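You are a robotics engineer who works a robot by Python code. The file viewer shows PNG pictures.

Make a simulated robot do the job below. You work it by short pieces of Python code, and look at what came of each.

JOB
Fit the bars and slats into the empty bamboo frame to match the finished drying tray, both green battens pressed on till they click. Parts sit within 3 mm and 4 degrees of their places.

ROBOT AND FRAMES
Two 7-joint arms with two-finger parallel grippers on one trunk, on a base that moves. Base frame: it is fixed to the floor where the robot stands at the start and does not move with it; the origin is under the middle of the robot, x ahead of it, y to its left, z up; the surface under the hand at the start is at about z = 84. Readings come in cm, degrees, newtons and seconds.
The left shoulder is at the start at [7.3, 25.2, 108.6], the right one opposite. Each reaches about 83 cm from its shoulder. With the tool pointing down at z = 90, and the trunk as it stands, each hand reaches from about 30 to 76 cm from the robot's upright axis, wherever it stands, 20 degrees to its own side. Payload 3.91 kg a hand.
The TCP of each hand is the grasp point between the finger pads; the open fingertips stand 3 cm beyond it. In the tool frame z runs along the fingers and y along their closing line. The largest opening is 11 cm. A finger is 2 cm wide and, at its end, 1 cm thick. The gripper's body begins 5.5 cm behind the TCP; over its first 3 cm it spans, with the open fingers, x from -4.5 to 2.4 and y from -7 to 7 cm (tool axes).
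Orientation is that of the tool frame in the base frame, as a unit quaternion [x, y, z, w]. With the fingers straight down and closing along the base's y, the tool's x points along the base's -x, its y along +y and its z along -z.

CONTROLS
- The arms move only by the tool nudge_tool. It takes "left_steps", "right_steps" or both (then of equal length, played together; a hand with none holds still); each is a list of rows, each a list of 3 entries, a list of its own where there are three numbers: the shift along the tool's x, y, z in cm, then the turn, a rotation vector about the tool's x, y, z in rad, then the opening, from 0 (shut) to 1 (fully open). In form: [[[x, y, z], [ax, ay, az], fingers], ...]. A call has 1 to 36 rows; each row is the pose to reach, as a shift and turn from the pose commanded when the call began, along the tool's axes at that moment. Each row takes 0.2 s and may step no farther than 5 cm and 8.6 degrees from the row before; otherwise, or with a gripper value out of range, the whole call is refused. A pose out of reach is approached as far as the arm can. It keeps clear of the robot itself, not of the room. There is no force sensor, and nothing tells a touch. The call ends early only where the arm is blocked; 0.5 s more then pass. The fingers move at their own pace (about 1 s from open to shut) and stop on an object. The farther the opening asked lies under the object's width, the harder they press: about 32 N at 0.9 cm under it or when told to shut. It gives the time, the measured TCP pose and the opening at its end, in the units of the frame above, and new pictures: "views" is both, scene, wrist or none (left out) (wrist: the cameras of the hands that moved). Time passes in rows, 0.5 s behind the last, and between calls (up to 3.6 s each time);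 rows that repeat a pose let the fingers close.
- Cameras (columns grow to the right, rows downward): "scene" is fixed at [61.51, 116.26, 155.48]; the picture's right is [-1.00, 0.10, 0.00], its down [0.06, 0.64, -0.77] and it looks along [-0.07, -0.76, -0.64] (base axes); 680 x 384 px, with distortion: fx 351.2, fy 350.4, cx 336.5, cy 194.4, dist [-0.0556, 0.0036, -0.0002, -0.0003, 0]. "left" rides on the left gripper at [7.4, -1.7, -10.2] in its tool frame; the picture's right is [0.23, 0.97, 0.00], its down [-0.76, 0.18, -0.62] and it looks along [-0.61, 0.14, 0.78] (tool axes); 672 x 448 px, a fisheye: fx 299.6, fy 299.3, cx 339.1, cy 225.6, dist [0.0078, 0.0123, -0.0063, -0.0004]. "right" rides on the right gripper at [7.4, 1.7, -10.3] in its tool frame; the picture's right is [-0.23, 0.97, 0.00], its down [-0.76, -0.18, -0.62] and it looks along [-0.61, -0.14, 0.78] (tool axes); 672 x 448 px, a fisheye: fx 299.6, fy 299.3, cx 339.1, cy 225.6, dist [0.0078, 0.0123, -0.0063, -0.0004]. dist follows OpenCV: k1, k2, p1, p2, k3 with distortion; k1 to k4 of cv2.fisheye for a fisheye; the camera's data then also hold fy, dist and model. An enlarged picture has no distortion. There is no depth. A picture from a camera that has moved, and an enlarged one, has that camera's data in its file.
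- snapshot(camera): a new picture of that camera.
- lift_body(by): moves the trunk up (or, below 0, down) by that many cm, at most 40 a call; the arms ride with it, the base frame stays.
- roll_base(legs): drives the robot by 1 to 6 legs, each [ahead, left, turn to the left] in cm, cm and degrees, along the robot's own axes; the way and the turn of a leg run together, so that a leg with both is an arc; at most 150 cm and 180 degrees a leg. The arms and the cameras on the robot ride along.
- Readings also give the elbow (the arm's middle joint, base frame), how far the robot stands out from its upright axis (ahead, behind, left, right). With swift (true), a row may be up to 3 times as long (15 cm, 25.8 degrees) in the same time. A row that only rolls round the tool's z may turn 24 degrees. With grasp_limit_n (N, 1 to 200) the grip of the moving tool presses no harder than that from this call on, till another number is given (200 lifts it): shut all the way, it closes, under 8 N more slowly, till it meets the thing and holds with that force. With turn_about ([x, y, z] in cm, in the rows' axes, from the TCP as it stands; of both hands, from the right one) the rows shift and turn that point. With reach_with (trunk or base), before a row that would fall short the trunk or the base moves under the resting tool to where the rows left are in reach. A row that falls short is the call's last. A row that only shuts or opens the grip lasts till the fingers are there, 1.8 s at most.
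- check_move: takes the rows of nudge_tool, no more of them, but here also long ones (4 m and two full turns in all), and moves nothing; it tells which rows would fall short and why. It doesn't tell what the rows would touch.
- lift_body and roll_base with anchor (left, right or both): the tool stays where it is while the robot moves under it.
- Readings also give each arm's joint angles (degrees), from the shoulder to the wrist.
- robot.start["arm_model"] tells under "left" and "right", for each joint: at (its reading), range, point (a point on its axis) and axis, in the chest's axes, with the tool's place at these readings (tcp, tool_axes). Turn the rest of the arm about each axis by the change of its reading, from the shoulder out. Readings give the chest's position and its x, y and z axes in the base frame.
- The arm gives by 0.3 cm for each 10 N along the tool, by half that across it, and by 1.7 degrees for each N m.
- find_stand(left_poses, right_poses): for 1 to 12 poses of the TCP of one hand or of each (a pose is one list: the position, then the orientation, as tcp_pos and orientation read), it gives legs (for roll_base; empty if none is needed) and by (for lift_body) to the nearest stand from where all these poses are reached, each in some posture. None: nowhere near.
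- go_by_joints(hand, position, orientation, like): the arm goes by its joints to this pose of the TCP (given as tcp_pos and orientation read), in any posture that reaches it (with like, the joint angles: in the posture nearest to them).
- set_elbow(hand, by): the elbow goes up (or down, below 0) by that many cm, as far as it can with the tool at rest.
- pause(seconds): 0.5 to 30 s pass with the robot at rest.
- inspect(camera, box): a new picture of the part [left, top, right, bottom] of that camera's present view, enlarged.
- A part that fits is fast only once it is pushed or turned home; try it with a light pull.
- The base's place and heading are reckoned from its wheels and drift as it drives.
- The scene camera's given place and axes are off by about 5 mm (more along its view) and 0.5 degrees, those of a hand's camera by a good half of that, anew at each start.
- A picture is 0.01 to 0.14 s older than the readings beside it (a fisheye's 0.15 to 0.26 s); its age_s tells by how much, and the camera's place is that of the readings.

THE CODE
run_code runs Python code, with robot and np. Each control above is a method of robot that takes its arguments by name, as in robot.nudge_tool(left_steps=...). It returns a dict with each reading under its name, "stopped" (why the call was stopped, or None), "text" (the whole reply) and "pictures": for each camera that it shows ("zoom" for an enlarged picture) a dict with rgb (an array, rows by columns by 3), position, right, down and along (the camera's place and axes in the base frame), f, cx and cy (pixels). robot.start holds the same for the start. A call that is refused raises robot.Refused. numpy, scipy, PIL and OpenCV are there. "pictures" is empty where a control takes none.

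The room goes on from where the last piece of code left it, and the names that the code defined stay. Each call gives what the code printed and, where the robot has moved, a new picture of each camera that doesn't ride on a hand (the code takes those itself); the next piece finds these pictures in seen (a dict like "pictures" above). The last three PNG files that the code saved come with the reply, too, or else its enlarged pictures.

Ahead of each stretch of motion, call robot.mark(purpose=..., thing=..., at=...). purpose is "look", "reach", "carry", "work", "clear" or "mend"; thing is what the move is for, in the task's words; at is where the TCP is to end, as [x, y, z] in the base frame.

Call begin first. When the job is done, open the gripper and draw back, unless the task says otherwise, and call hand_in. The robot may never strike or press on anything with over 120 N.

Request:
begin()

```text
The code runs in /workdir/runs/start0.
clock: 0.0
left_tcp_pos: [34.88, 42.37, 116.39]
left_orientation: [0.0, 1.0, 0.0, 0.0]
left_gripper_width: 10.99
left_joint angles: [39.4, 120.5, 18.6, 109.3, 128.8, -103.0, 26.7]
left_elbow: [7.23, 53.29, 126.6]
right_tcp_pos: [36.35, 3.31, 120.66]
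right_orientation: [0.0, 1.0, 0.0, 0.001]
right_gripper_width: 10.99
right_joint angles: [148.4, 2.6, -65.3, 85.4, -61.6, 115.2, -84.7]
right_elbow: [36.05, -23.77, 125.29]
trunk travel left (down, up): [-35.0, 16.4]
robot x, y, heading: [-0.24, 0.01, 0.1]
stands out: [44.1, 30.6, 61.3, 31.9]
chest position: [5.7, -0.01, 109.62]
chest axes: [[0.8595, 0.0, -0.5112], [0.0, 1.0, 0.0], [0.5112, 0.0, 0.8595]]
at 0 s; pictures: scene
```

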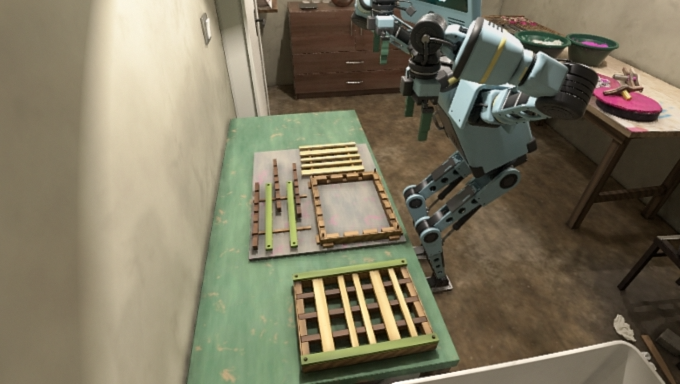

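```python
from PIL import Image
import cv2
print(robot.start.keys())
print(robot.start['arm_model'])
def save(p,name,sc=1):
    im=Image.fromarray(p['rgb'])
    if sc!=1: im=im.resize((int(im.width*sc),int(im.height*sc)),Image.LANCZOS)
    im.save(name)
L=robot.snapshot(camera='left')['pictures']['left']
R=robot.snapshot(camera='right')['pictures']['right']
save(L,'L.png',2);save(R,'R.png',2)
z=robot.inspect(camera='scene',box=[230,130,430,270])
print(z['text'])
Z1=z['pictures']['zoom']
print({k:v for k,v in Z1.items() if k!='rgb'},Z1['rgb'].shape)
print({k:v for k,v in L.items() if k!='rgb'})
save(Z1,'Z1.png')
```

```text
dict_keys(['stopped', 'text', 'clock', 'left_tcp_pos', 'left_orientation', 'left_gripper_width', 'left_joint angles', 'left_elbow', 'right_tcp_pos', 'right_orientation', 'right_gripper_width', 'right_joint angles', 'right_elbow', 'trunk travel left (down, up)', 'robot x, y, heading', 'stands out', 'chest position', 'chest axes', 'pictures', 'arm_model'])
{'left': {'at': [39.38, 120.54, 18.58, 109.26, 128.79, -102.96, 26.71], 'range': [[-66.0, 170.0], [-23.0, 147.0], [-147.0, 147.0], [2.0, 144.0], [-164.0, 164.0], [-115.0, 115.0], [-172.0, 172.0]], 'point': [[2.0, 18.2, 0.0], [2.0, 25.2, 0.0], [-1.22, 33.8, 3.92], [-7.05, 53.38, 15.51], [-1.18, 51.36, 23.7], [12.05, 42.23, 37.04], [14.87, 42.24, 32.32]], 'axis': [[0.0, -1.0, 0.0], [0.773, 0.0, 0.6344], [0.3224, -0.8613, -0.3928], [0.7642, 0.4817, -0.4289], [-0.6337, 0.4369, -0.6384], [-0.3852, -0.8939, -0.2294], [-0.5118, 0.0, 0.8591]], 'slides': [False, False, False, False, False, False, False], 'tcp': [21.78, 42.24, 20.72], 'tool_axes': [[-0.8591, -0.0013, -0.5118], [-0.0011, 1.0, -0.0006], [0.5118, 0.0, -0.8591]]}, 'right': {'at': [148.44, 2.65, -65.32, 85.4, -61.6, 115.16, -84.65], 'range': [[-66.0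, 170.0], [-23.0, 147.0], [-147.0, 147.0], [2.0, 144.0], [-164.0, 164.0], [-115.0, 115.0], [-172.0, 172.0]], 'point': [[2.0, -18.2, 0.0], [2.0, -25.2, 0.0], [7.22, -25.66, 8.5], [18.4, -24.01, 29.09], [17.18, -15.51, 34.74], [11.11, 3.31, 41.46], [13.93, 3.31, 36.73]], 'axis': [[0.0, -1.0, 0.0], [0.8521, 0.0, -0.5234], [0.5229, -0.0462, 0.8512], [-0.7843, -0.4171, 0.4592], [-0.2908, 0.9011, 0.3218], [-0.855, -0.0938, -0.5101], [0.5123, 0.0001, -0.8588]], 'slides': [False, False, False, False, False, False, False], 'tcp': [20.84, 3.31, 25.14], 'tool_axes': [[-0.8588, -0.0006, -0.5123], [-0.0006, 1.0, -0.0002], [0.5123, 0.0001, -0.8588]]}}
2.72 times; it has an f, cx and cy of its own
{'position': array([ 61.51, 116.26, 155.48]), 'right': array([-0.9953,  0.0965,  0.    ]), 'down': array([ 0.062 ,  0.6398, -0.7661]), 'along': array([-0.0739, -0.7625, -0.6428]), 'f': 956.4, 'cx': 357.9, 'cy': 177.0, 'age_s': 0.038} (385, 680, 3)
{'position': array([ 27.5 ,  40.58, 126.36]), 'right': array([-2.282e-01,  9.737e-01, -4.000e-04]), 'down': array([0.7607, 0.1786, 0.624 ]), 'along': array([ 0.6076,  0.1421, -0.7814]), 'f': 299.6, 'cx': 339.1, 'cy': 225.6, 'fy': 299.3, 'dist': array([ 0.0078,  0.0123, -0.0063, -0.0004]), 'model': 'fisheye', 'age_s': 0.189}
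at 0 s; pictures: L.png, R.png, Z1.png
```

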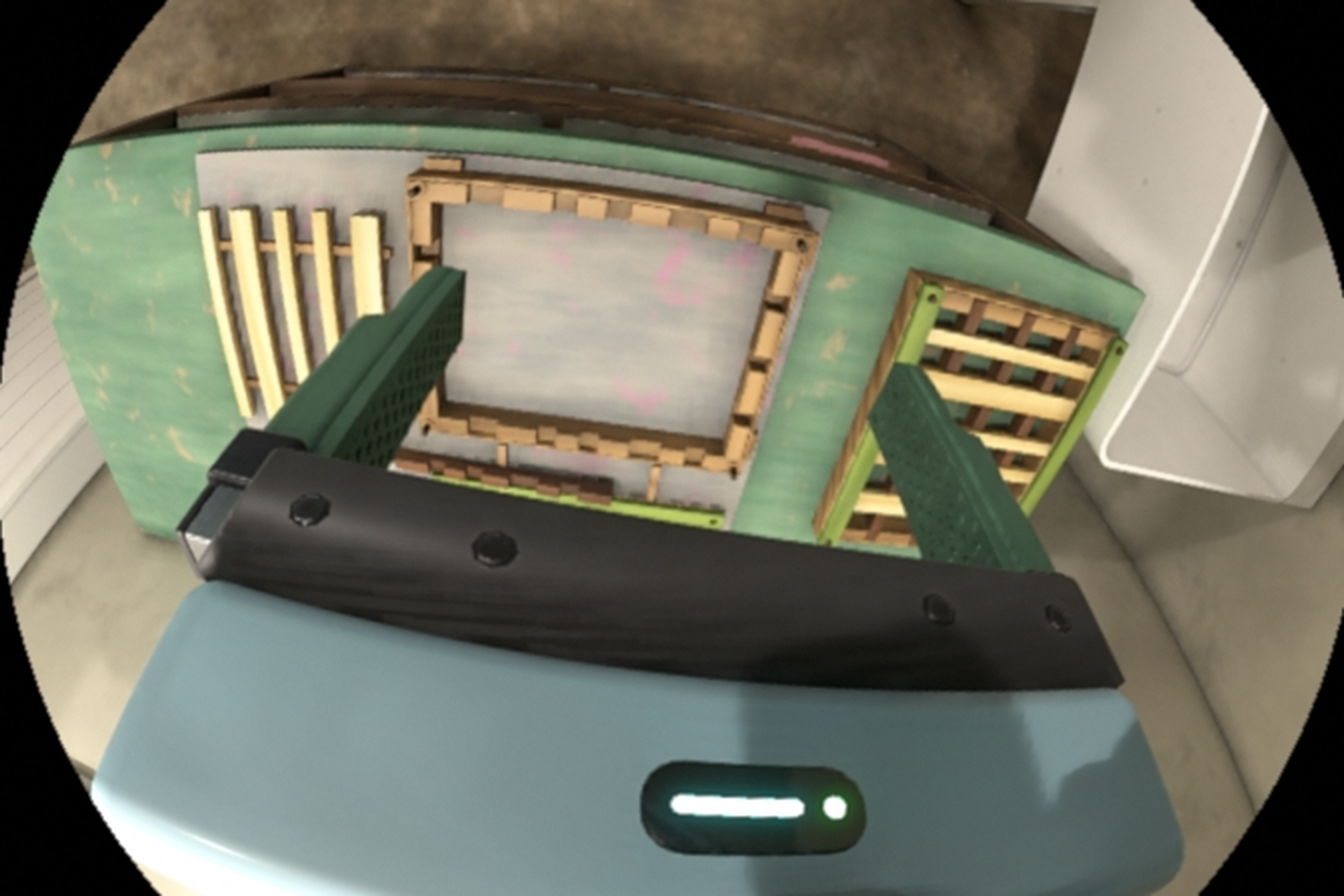

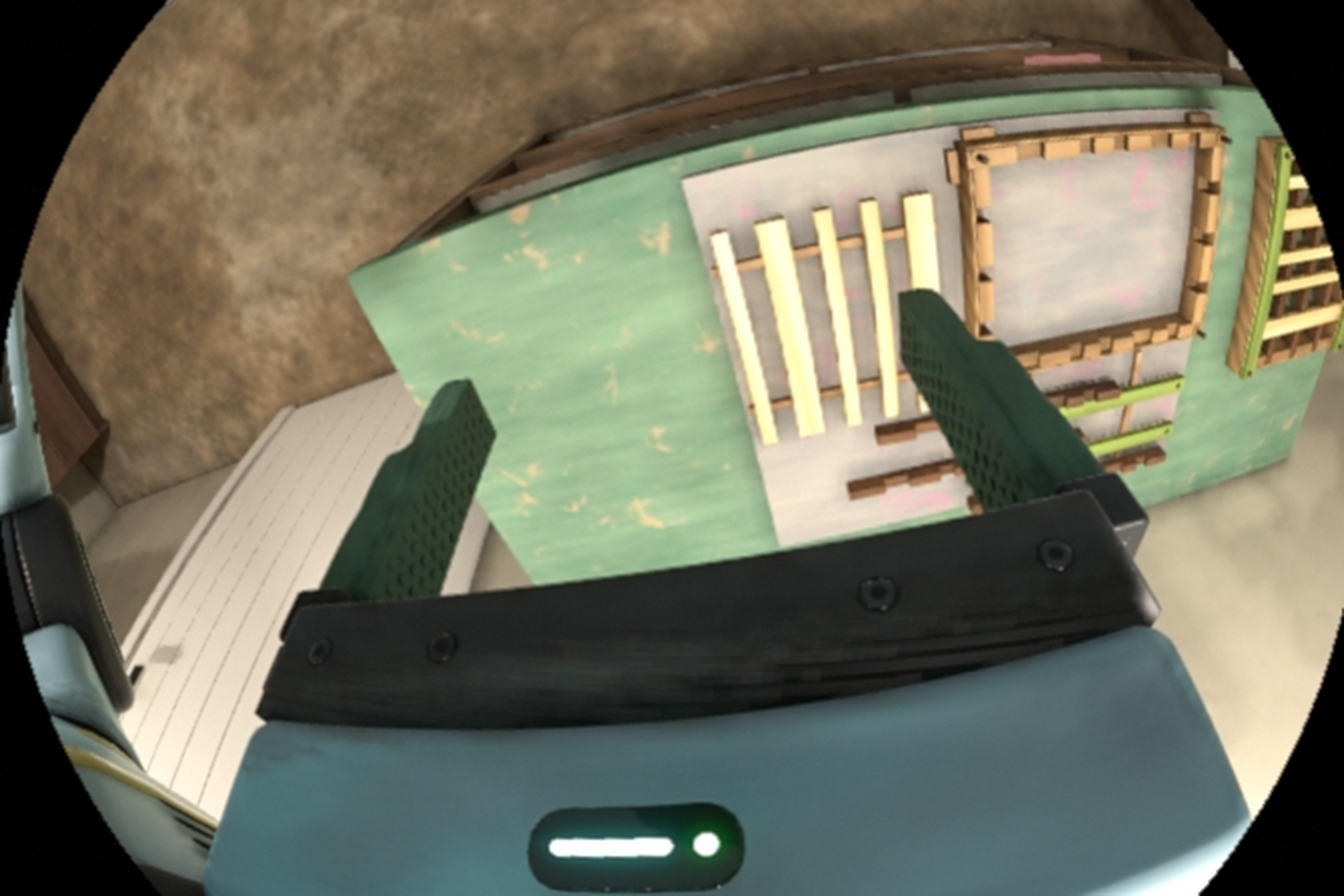

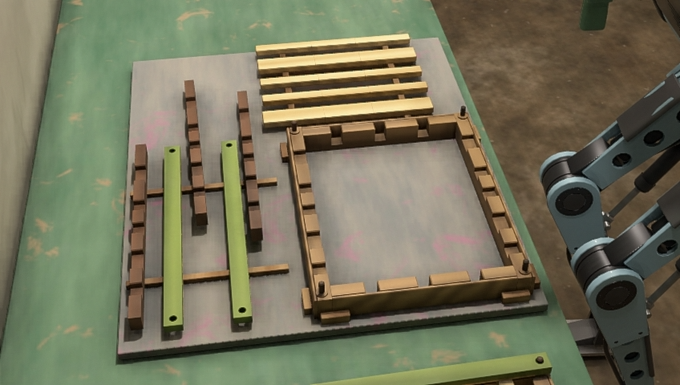

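```python
def zoom(cam,box,name=None,sc=2):
    z=robot.inspect(camera=cam,box=list(map(int,box)))
    p=z['pictures']['zoom']
    if name: save(p,name,sc)
    return p
Zt=zoom('scene',[280,255,450,380],'a.png')
Zb=zoom('scene',[240,150,330,260],'b.png')
Zf=zoom('scene',[300,165,410,255],'c.png')
for p in (Zt,Zb,Zf): print({k:v for k,v in p.items() if k!='rgb'},p['rgb'].shape)
```

```text
{'position': array([ 61.51, 116.26, 155.48]), 'right': array([-0.9953,  0.0965,  0.    ]), 'down': array([ 0.062 ,  0.6398, -0.7661]), 'along': array([-0.0739, -0.7625, -0.6428]), 'f': 1044.7, 'cx': 252.7, 'cy': -181.2, 'age_s': 0.038} (385, 680, 3)
{'position': array([ 61.51, 116.26, 155.48]), 'right': array([-0.9953,  0.0965,  0.    ]), 'down': array([ 0.062 ,  0.6398, -0.7661]), 'along': array([-0.0739, -0.7625, -0.6428]), 'f': 1219.4, 'cx': 519.7, 'cy': 155.1, 'age_s': 0.038} (385, 680, 3)
{'position': array([ 61.51, 116.26, 155.48]), 'right': array([-0.9953,  0.0965,  0.    ]), 'down': array([ 0.062 ,  0.6398, -0.7661]), 'along': array([-0.0739, -0.7625, -0.6428]), 'f': 1494.1, 'cx': 260.7, 'cy': 125.5, 'age_s': 0.038} (385, 680, 3)
at 0 s; pictures: a.png, b.png, c.png
```

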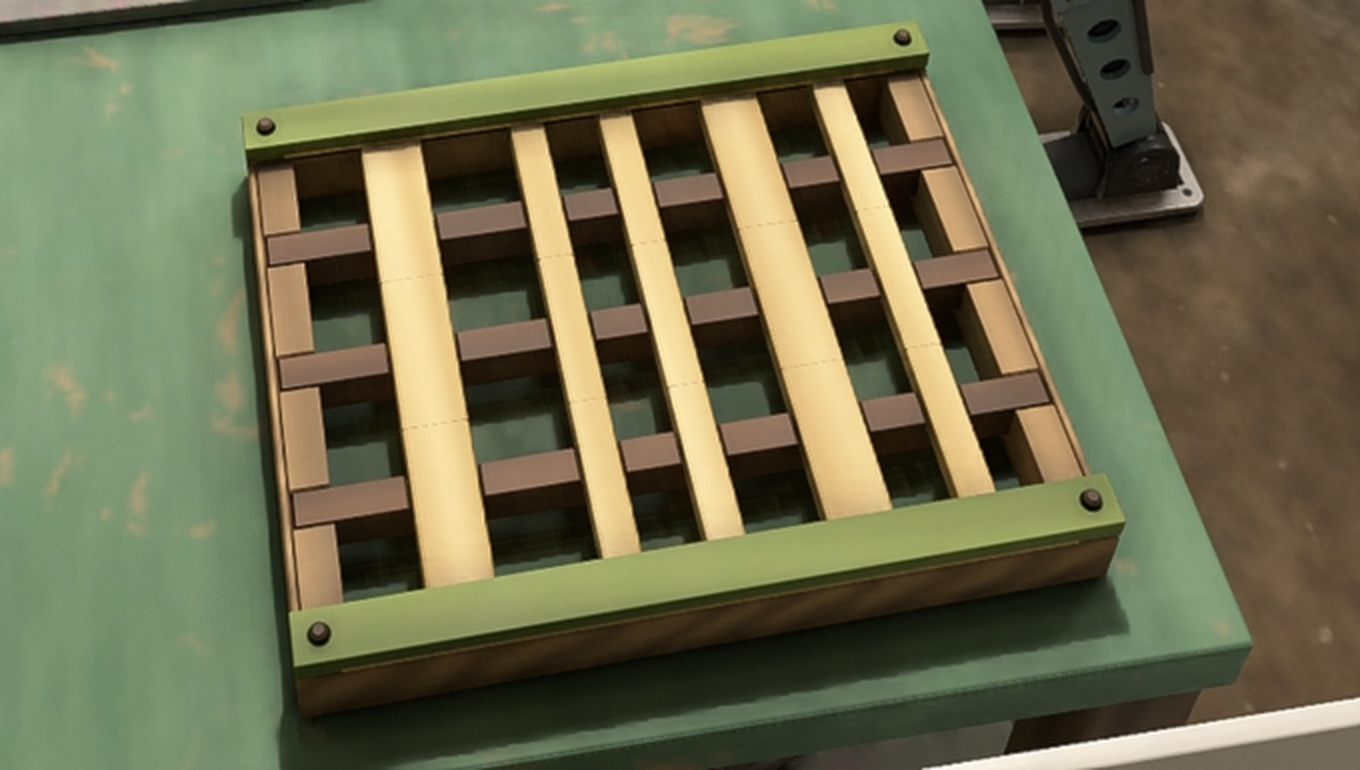

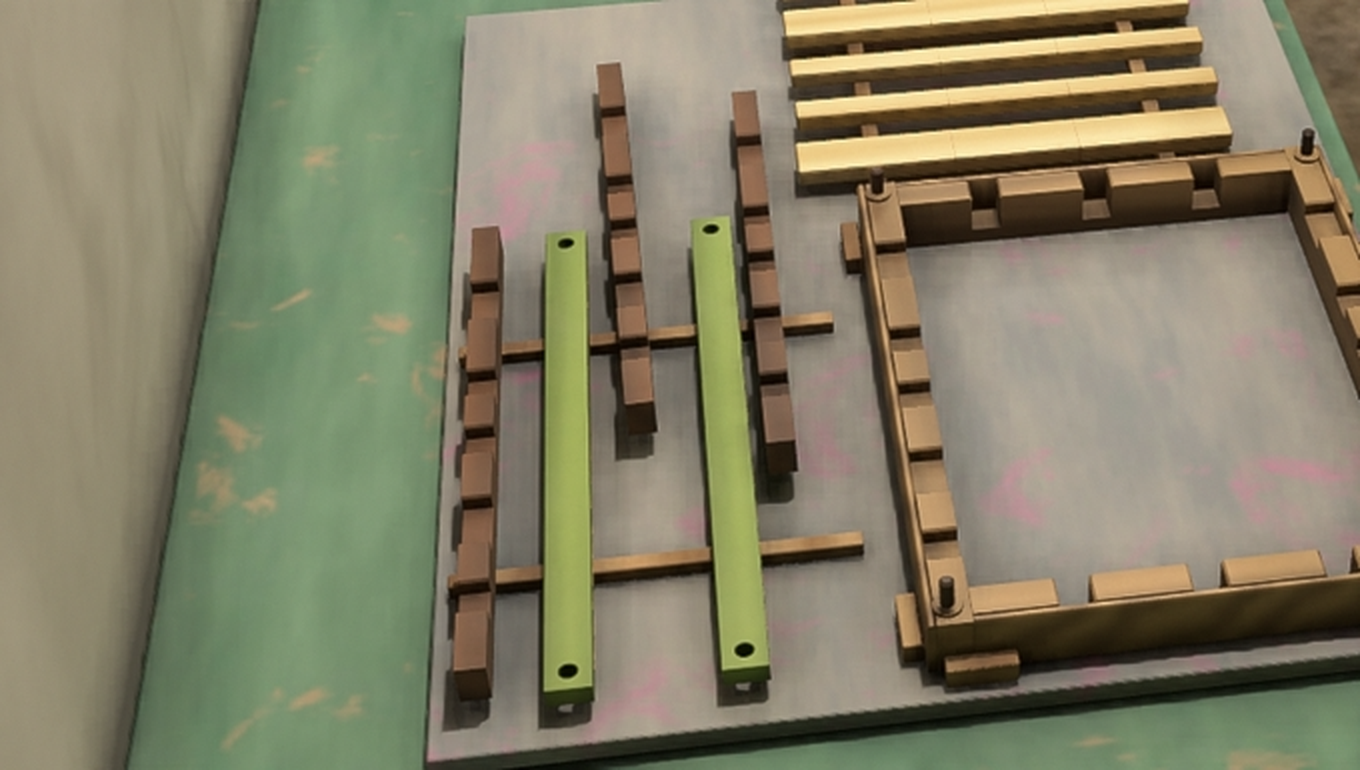

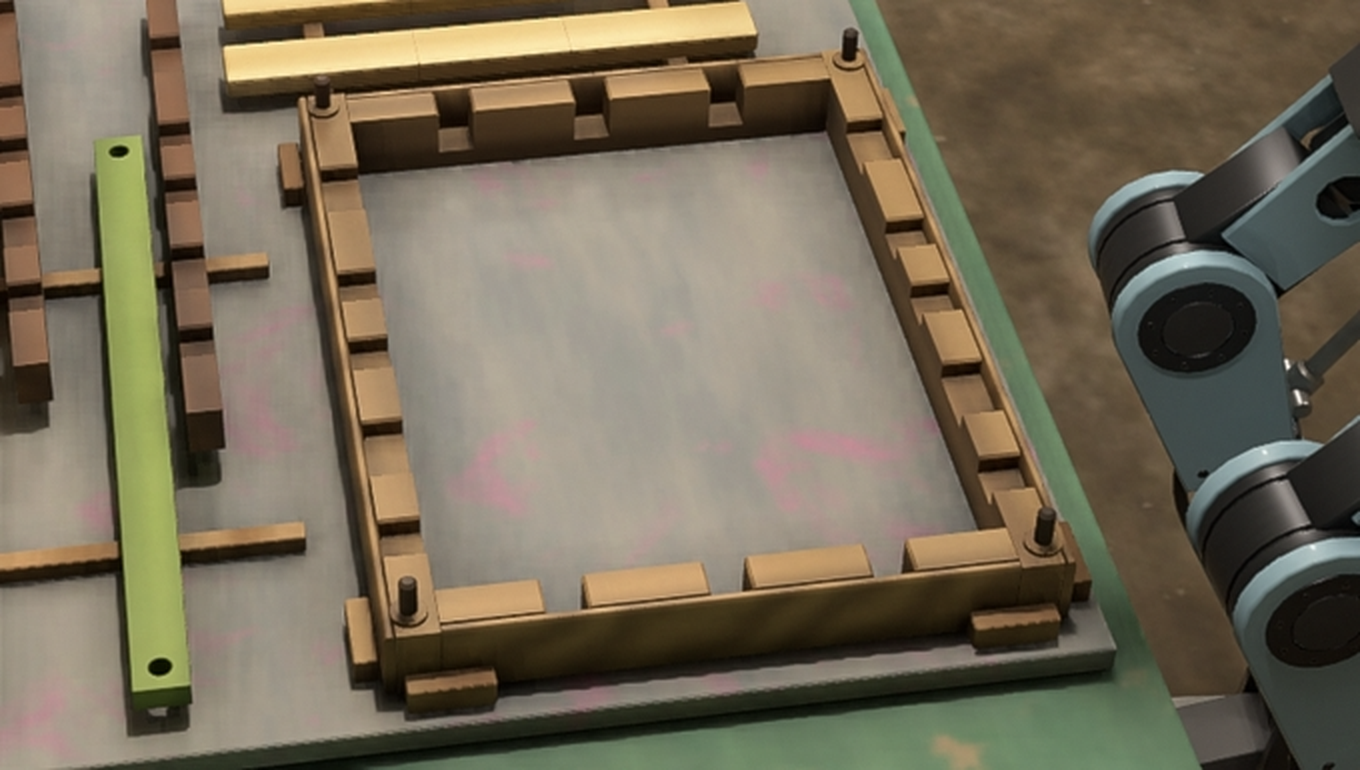

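```python
from scipy.spatial.transform import Rotation as Rot
def proj(p,P):
    P=np.atleast_2d(np.array(P,float))
    d=P-p['position']
    x=d@p['right'];y=d@p['down'];z=d@p['along']
    fy=p.get('fy',p['f'])
    if p.get('model')=='fisheye':
        r=np.hypot(x,y);th=np.arctan2(r,z);k=p['dist']
        td=th*(1+k[0]*th**2+k[1]*th**4+k[2]*th**6+k[3]*th**8)
        s=td/np.maximum(r,1e-9)
        return np.stack([p['cx']+p['f']*x*s,p['cy']+fy*y*s],1)
    x=x/z;y=y/z
    if 'dist' in p:
        k1,k2,p1,p2,k3=p['dist'];r2=x*x+y*y
        c=1+k1*r2+k2*r2**2+k3*r2**3
        x,y=x*c+2*p1*x*y+p2*(r2+2*x*x),y*c+p1*(r2+2*y*y)+2*p2*x*y
    return np.stack([p['cx']+p['f']*x,p['cy']+fy*y],1)
def ray(p,uv):
    u,v=uv
    fy=p.get('fy',p['f'])
    x=(u-p['cx'])/p['f'];y=(v-p['cy'])/fy
    if p.get('model')=='fisheye':
        td=np.hypot(x,y);th=td;k=p['dist']
        for i in range(20): th=td/(1+k[0]*th**2+k[1]*th**4+k[2]*th**6+k[3]*th**8)
        d=np.array([x/td*np.sin(th),y/td*np.sin(th),np.cos(th)])
    elif 'dist' in p:
        q=cv2.undistortPoints(np.array([[[x,y]]],float),np.eye(3),np.array(p['dist']))[0,0]
        d=np.array([q[0],q[1],1])
    else: d=np.array([x,y,1])
    d=d[0]*p['right']+d[1]*p['down']+d[2]*p['along']
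    return d/np.linalg.norm(d)
def onz(p,uv,z):
    d=ray(p,uv);return p['position']+d*(z-p['position'][2])/d[2]
def tri(obs):
    A=np.zeros((3,3));b=np.zeros(3)
    for p,uv in obs:
        d=ray(p,uv);M=np.eye(3)-np.outer(d,d);A+=M;b+=M@p['position']
    X=np.linalg.solve(A,b)
    return X,[float(np.linalg.norm(np.cross(X-p['position'],ray(p,uv)))) for p,uv in obs]
ZLa=zoom('left',[190,60,430,260],'a.png')
ZRa=zoom('right',[460,40,640,200],'b.png')
ZRb=zoom('right',[410,160,610,280],'c.png')
for p in (ZLa,ZRa,ZRb): print({k:v for k,v in p.items() if k!='rgb'},p['rgb'].shape)
```

```text
{'position': array([ 27.5 ,  40.58, 126.36]), 'right': array([-2.282e-01,  9.737e-01, -4.000e-04]), 'down': array([0.7607, 0.1786, 0.624 ]), 'along': array([ 0.6076,  0.1421, -0.7814]), 'f': 700.9, 'cx': 427.0, 'cy': 529.4, 'age_s': 0.189} (672, 672, 3)
{'position': array([ 29.  ,   5.07, 130.87]), 'right': array([ 2.266e-01,  9.740e-01, -2.000e-04]), 'down': array([ 0.7616, -0.177 ,  0.6234]), 'along': array([ 0.6071, -0.1414, -0.782 ]), 'f': 327.2, 'cx': -29.8, 'cy': 701.5, 'age_s': 0.219} (672, 672, 3)
{'position': array([ 29.  ,   5.07, 130.87]), 'right': array([ 2.266e-01,  9.740e-01, -2.000e-04]), 'down': array([ 0.7616, -0.177 ,  0.6234]), 'along': array([ 0.6071, -0.1414, -0.782 ]), 'f': 649.5, 'cx': -156.8, 'cy': 353.6, 'age_s': 0.219} (672, 672, 3)
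at 0 s; pictures: a.png, b.png, c.png
```

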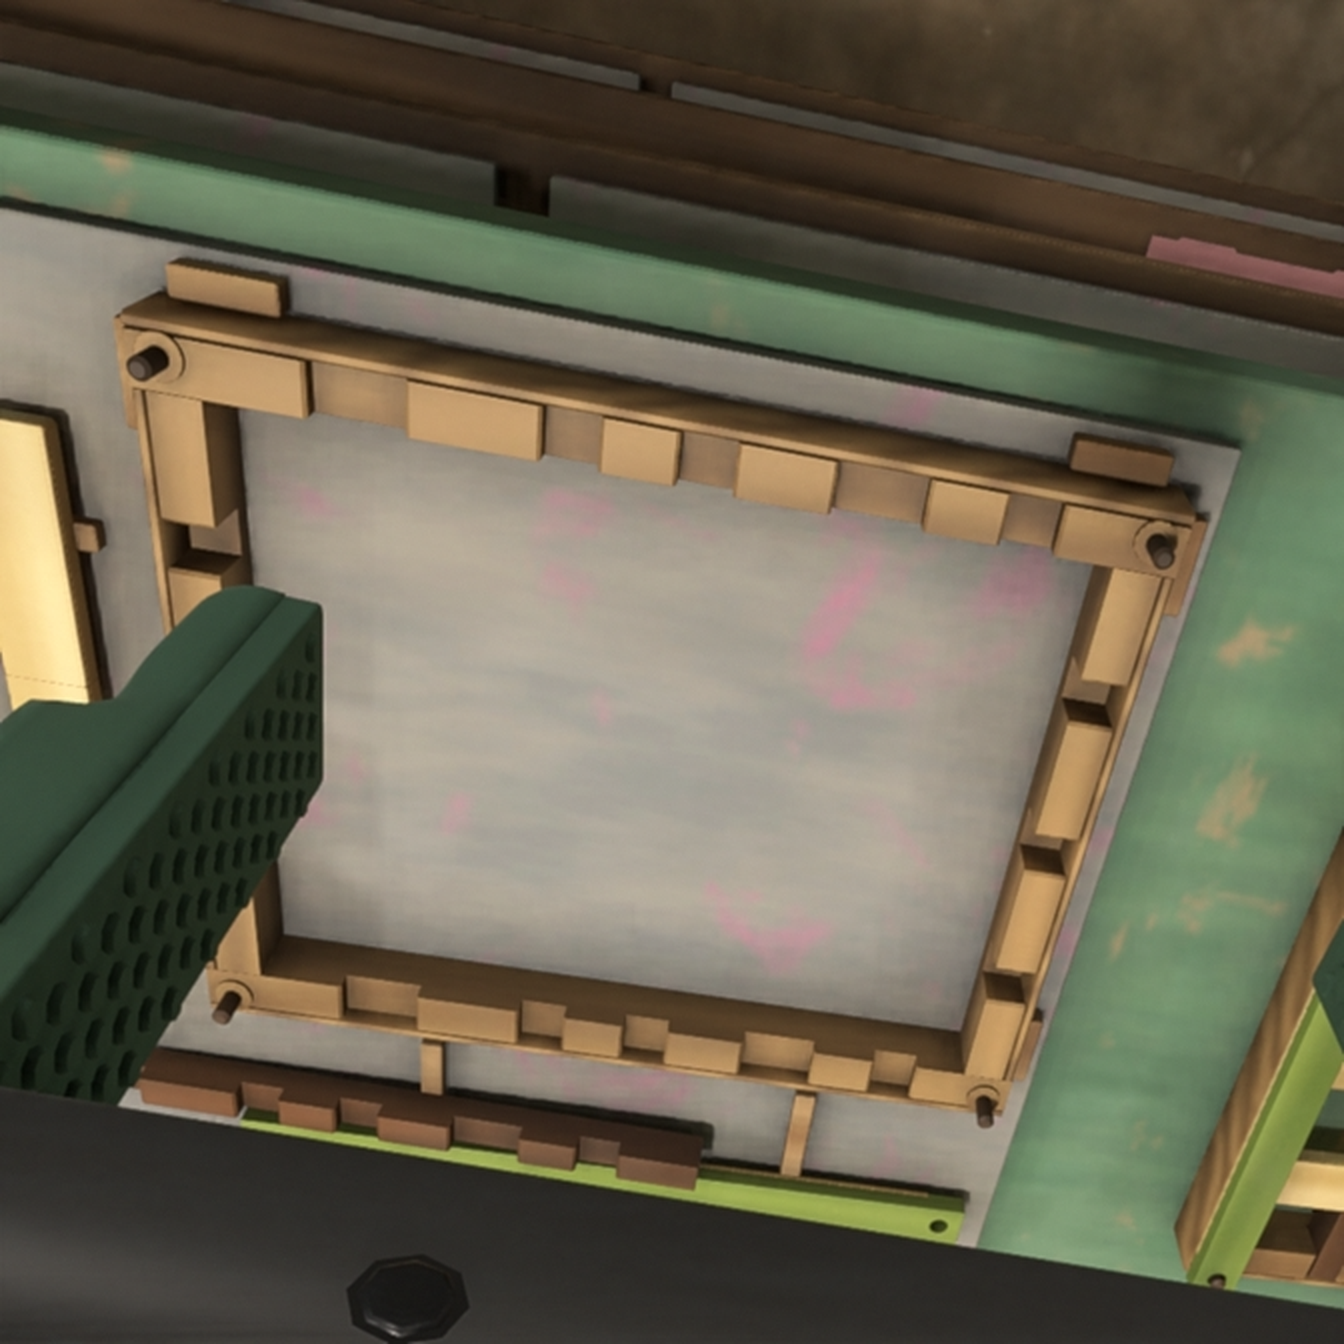

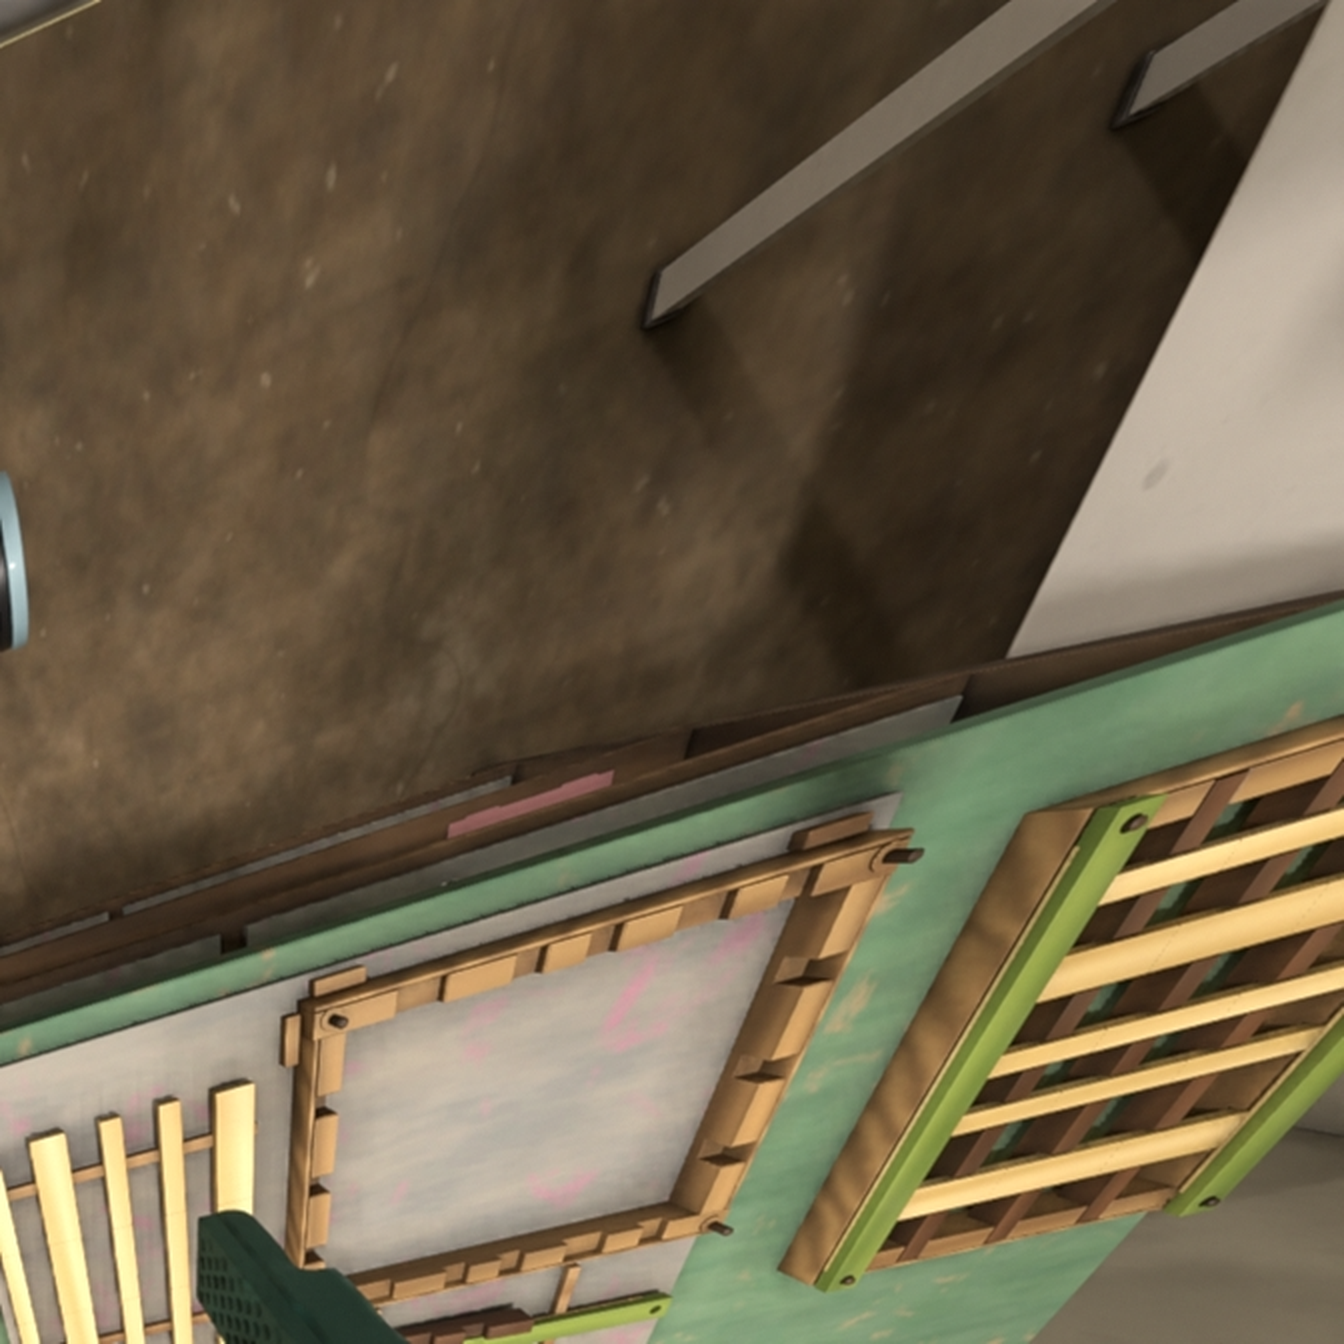

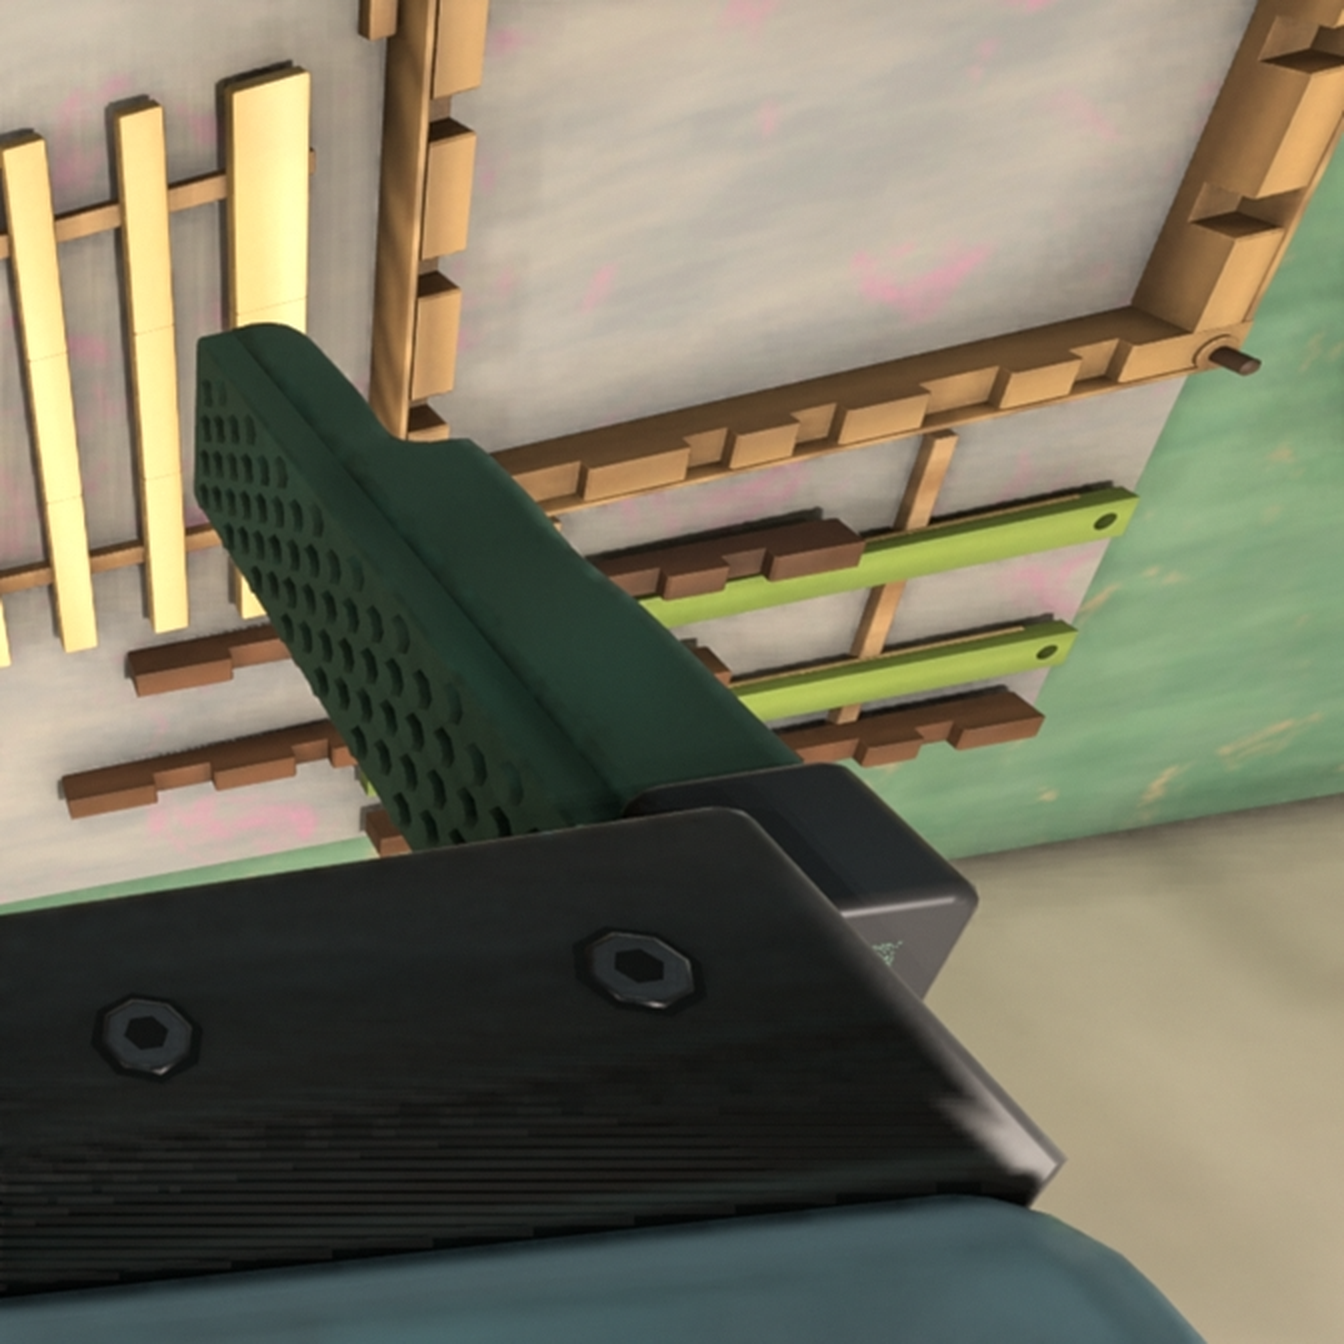

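```python
h=lambda u,v:((u+.5)/2-.5,(v+.5)/2-.5)
# peg tops
pegs={'nR':[(Zf,h(850,32)),(ZLa,h(140,367)),(ZRa,h(341,1023))],
'nL':[(Zf,h(1047,512)),(ZLa,h(1162,556)),(ZRa,h(916,855))],
'fL':[(Zf,h(407,582)),(ZLa,h(985,1119)),(ZRa,h(727,1230)),(ZRb,h(1250,366))],
'fR':[(Zf,h(321,80)),(ZLa,h(221,1015))]}
for k,o in pegs.items(): print(k,*[np.round(a,2) for a in tri(o)])
print('mat corner',tri([(Zf,h(1114,650)),(ZLa,h(1240,451)),(ZRa,h(901,795))]))
print('inner corner',tri([(Zf,h(360,174)),(ZLa,h(283,936))]))
print('inner corner',tri([(Zf,h(826,131)),(ZLa,h(240,410))]))
print('batten hole',tri([(Zb,h(744,650)),(ZLa,h(938,1226)),(ZRb,h(1105,521))]))
print('batten hole2',tri([(Zb,h(568,671)),(ZRb,h(1046,652))]))
print('bar1 +y end',tri([(Zb,h(765,443)),(ZLa,h(696,1188)),(ZRb,h(861,560))]))
print('bar1 -y end',tri([(Zb,h(732,93)),(ZRb,h(138,696))]))
print('bar2 -y end',tri([(Zb,h(597,65)),(ZRb,h(72,817))]))
print('bar3 +y end',tri([(Zb,h(455,668)),(ZRb,h(1037,737))]))
a=zoom('scene',[262,150,312,222],'a.png')
b=zoom('scene',[292,135,372,182],'b.png')
c=zoom('right',[340,85,490,235],'c.png')
```

```text
nR [39.93 25.38 88.76] [0.22 0.41 0.25]
nL [38.53 51.57 88.97] [0.16 0.45 0.35]
fL [58.83 52.63 88.87] [0.05 0.47 0.16 0.27]
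fR [60.26 26.07 88.31] [0.13 0.13]
mat corner (array([36.45323313, 53.83758314, 84.8585699 ]), [0.13143194446787193, 0.48762260700734517, 0.39103770612498573])
inner corner (array([59.06675711, 27.10629611, 84.68835246]), [0.016427842294872486, 0.016427842294868503])
inner corner (array([41.12056909, 26.45858333, 84.99539426]), [0.12425608232254926, 0.1242560823225469])
batten hole (array([66.60706473, 53.14677494, 86.41107887]), [0.0330436555689381, 0.31855044509812486, 0.29376153799402005])
batten hole2 (array([73.28867521, 53.55015453, 86.55047521]), [0.1352187785933168, 0.1352187785933058])
bar1 +y end (array([65.48348636, 43.2308844 , 87.70858638]), [0.16880521323996078, 0.32247202335900915, 0.20567311140351088])
bar1 -y end (array([67.13284402, 16.26623812, 86.49941528]), [0.09032836474201926, 0.09032836474201185])
bar2 -y end (array([73.83825285, 13.14534331, 86.47430552]), [0.06754840345468774, 0.06754840345467625])
bar3 +y end (array([77.27908013, 53.91129914, 87.56631618]), [0.14116198969453933, 0.14116198969451893])
at 0 s; pictures: a.png, b.png, c.png
```

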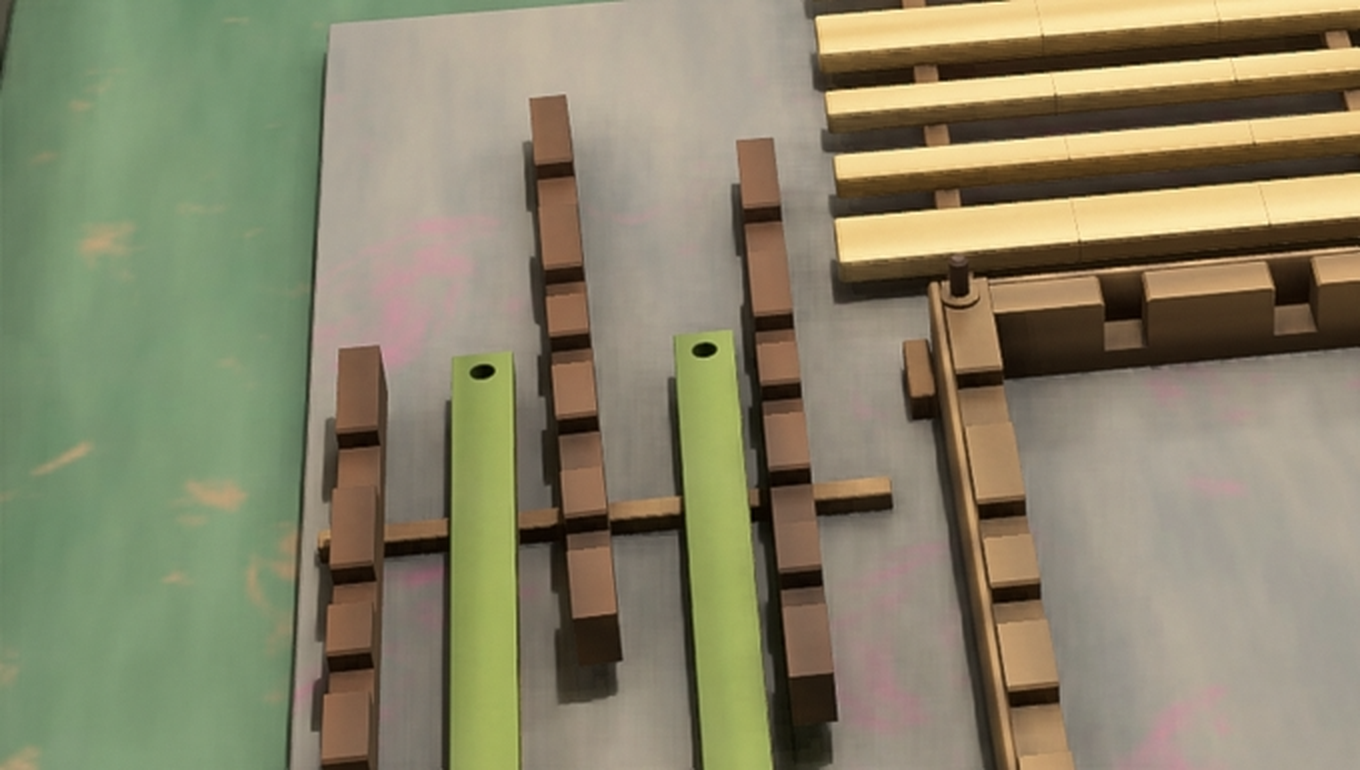

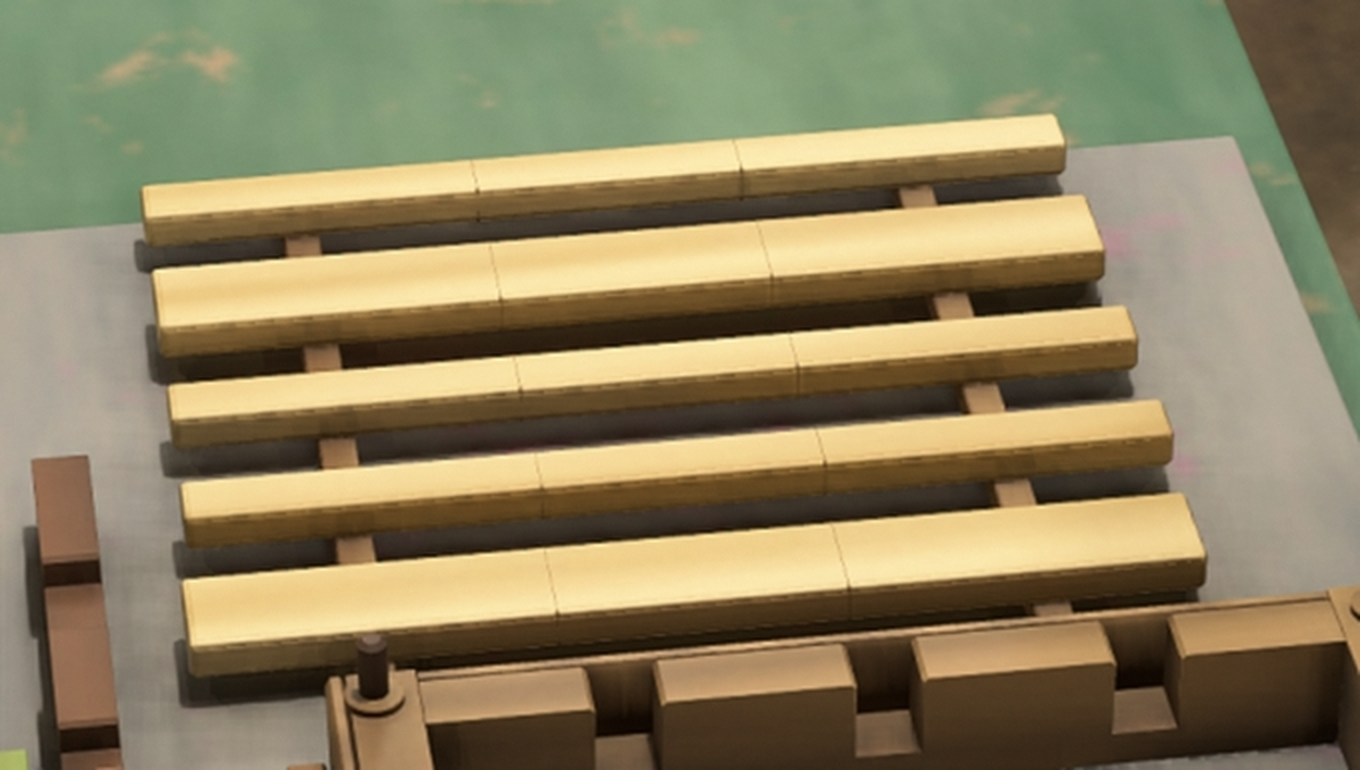

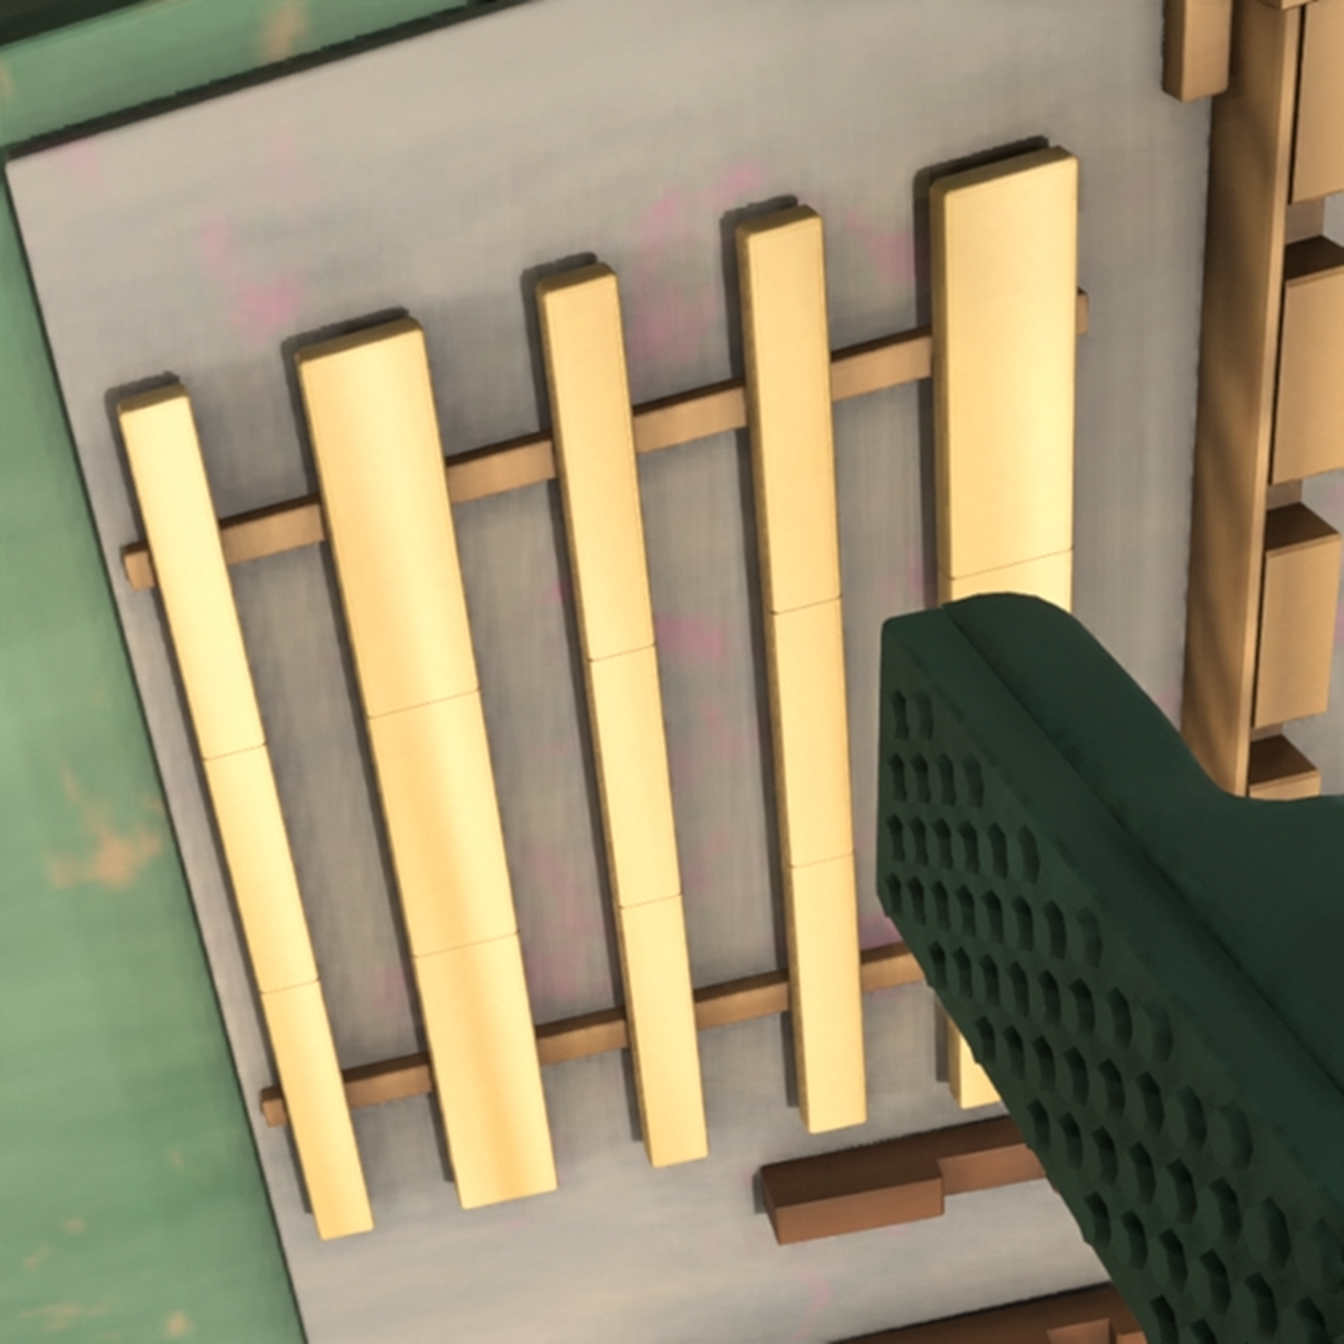

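```python
def Rdown(yaw,tilt=0):
    # yaw deg about base z, starting from fingers down / closing along y ; tilt about tool y
    return Rot.from_euler('z',yaw,degrees=True)*Rot.from_quat([0,1,0,0])*Rot.from_euler('y',tilt,degrees=True)
def pose(p,yaw): return list(map(float,p))+list(map(float,Rdown(yaw).as_quat()))
for yw in (93,-87):
    P=[pose([66.5,24,89],yw),pose([73,27,89],yw),pose([78,40,89],yw),pose([78,40,96],yw),pose([45,38.5,89],yw),pose([39.2,38.5,90],yw),pose([74,40,88.5],yw),
       pose([50,4,88.5],3),pose([47,48,89],3)]
    r=robot.find_stand(left_poses=P);print(yw,r['text'])
def rows_to(p0,R0,p,R,g):
    return [list(map(float,R0.inv().apply(np.array(p)-p0))),list(map(float,(R0.inv()*R).as_rotvec())),g]
p0=np.array(robot.start['left_tcp_pos']);R0=Rot.from_quat(robot.start['left_orientation'])
for yw in (93,-87):
  for q in ([66.5,24,89],[73,27,89],[78,40,89],[39.2,38.5,90]):
    r=robot.check_move(left_steps=[rows_to(p0,R0,q,Rdown(yw),0.5)]);print(yw,q,r['text'])
```

```text
93 legs: [[7.5, 0.0, 0.0], [0.0, 0.0, -30.0]]
by: -10.0
-87 legs: [[7.5, 0.0, 0.0], [0.0, 0.0, -30.0]]
by: -10.0
93 [66.5, 24, 89] left hand would fall short: row 1 (row 1: joint 2 at its end (1 is at the shoulder); short by 4.4 cm and 8.0 degrees; another posture of the arm reaches the last pose; with reach_with the robot looks for a place from which the rows are in reach)
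93 [73, 27, 89] left hand would fall short: row 1 (row 1: joint 2 at its end (1 is at the shoulder); short by 9.8 cm and 19.0 degrees; the last pose is in reach with the trunk moved by -15.0 cm; with reach_with the robot looks for a place from which the rows are in reach)
93 [78, 40, 89] left hand would fall short: row 1 (row 1: joint 2 at its end (1 is at the shoulder); short by 12.7 cm and 23.0 degrees; no clear posture reaches the last pose from here; it does with the base 20.0 cm ahead and 0.0 to the left; with reach_with the robot looks for a place from which the rows are in reach)
93 [39.2, 38.5, 90] every row is in reach
-87 [66.5, 24, 89] left hand would fall short: row 1 (row 1: joint 2 at its end (1 is at the shoulder); short by 4.4 cm and 8.0 degrees; another posture of the arm reaches the last pose; with reach_with the robot looks for a place from which the rows are in reach)
-87 [73, 27, 89] left hand would fall short: row 1 (row 1: joint 2 at its end (1 is at the shoulder); short by 9.8 cm and 18.0 degrees; the last pose is in reach with the trunk moved by -15.0 cm; with reach_with the robot looks for a place from which the rows are in reach)
-87 [78, 40, 89] left hand would fall short: row 1 (row 1: joint 2 at its end (1 is at the shoulder); short by 12.7 cm and 22.0 degrees; no clear posture reaches the last pose from here; it does with the base 20.0 cm ahead and 0.0 to the left; with reach_with the robot looks for a place from which the rows are in reach)
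-87 [39.2, 38.5, 90] every row is in reach
at 0 s; pictures: scene
```

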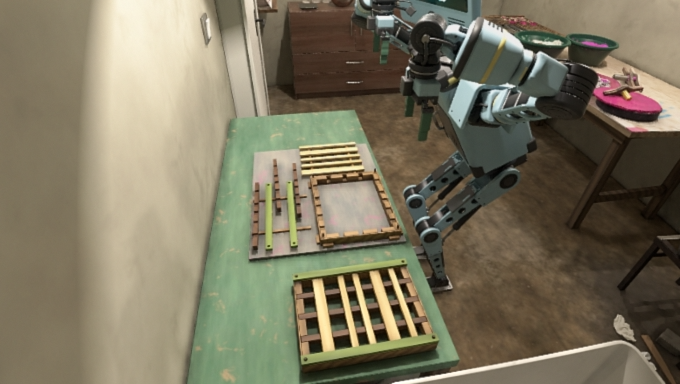

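```python
a=zoom('scene',[350,130,560,320],'a.png')
b=zoom('scene',[285,265,350,315],'b.png')
c=zoom('scene',[380,250,445,300],'c.png')
```

```text
at 0 s; pictures: a.png, b.png, c.png
```

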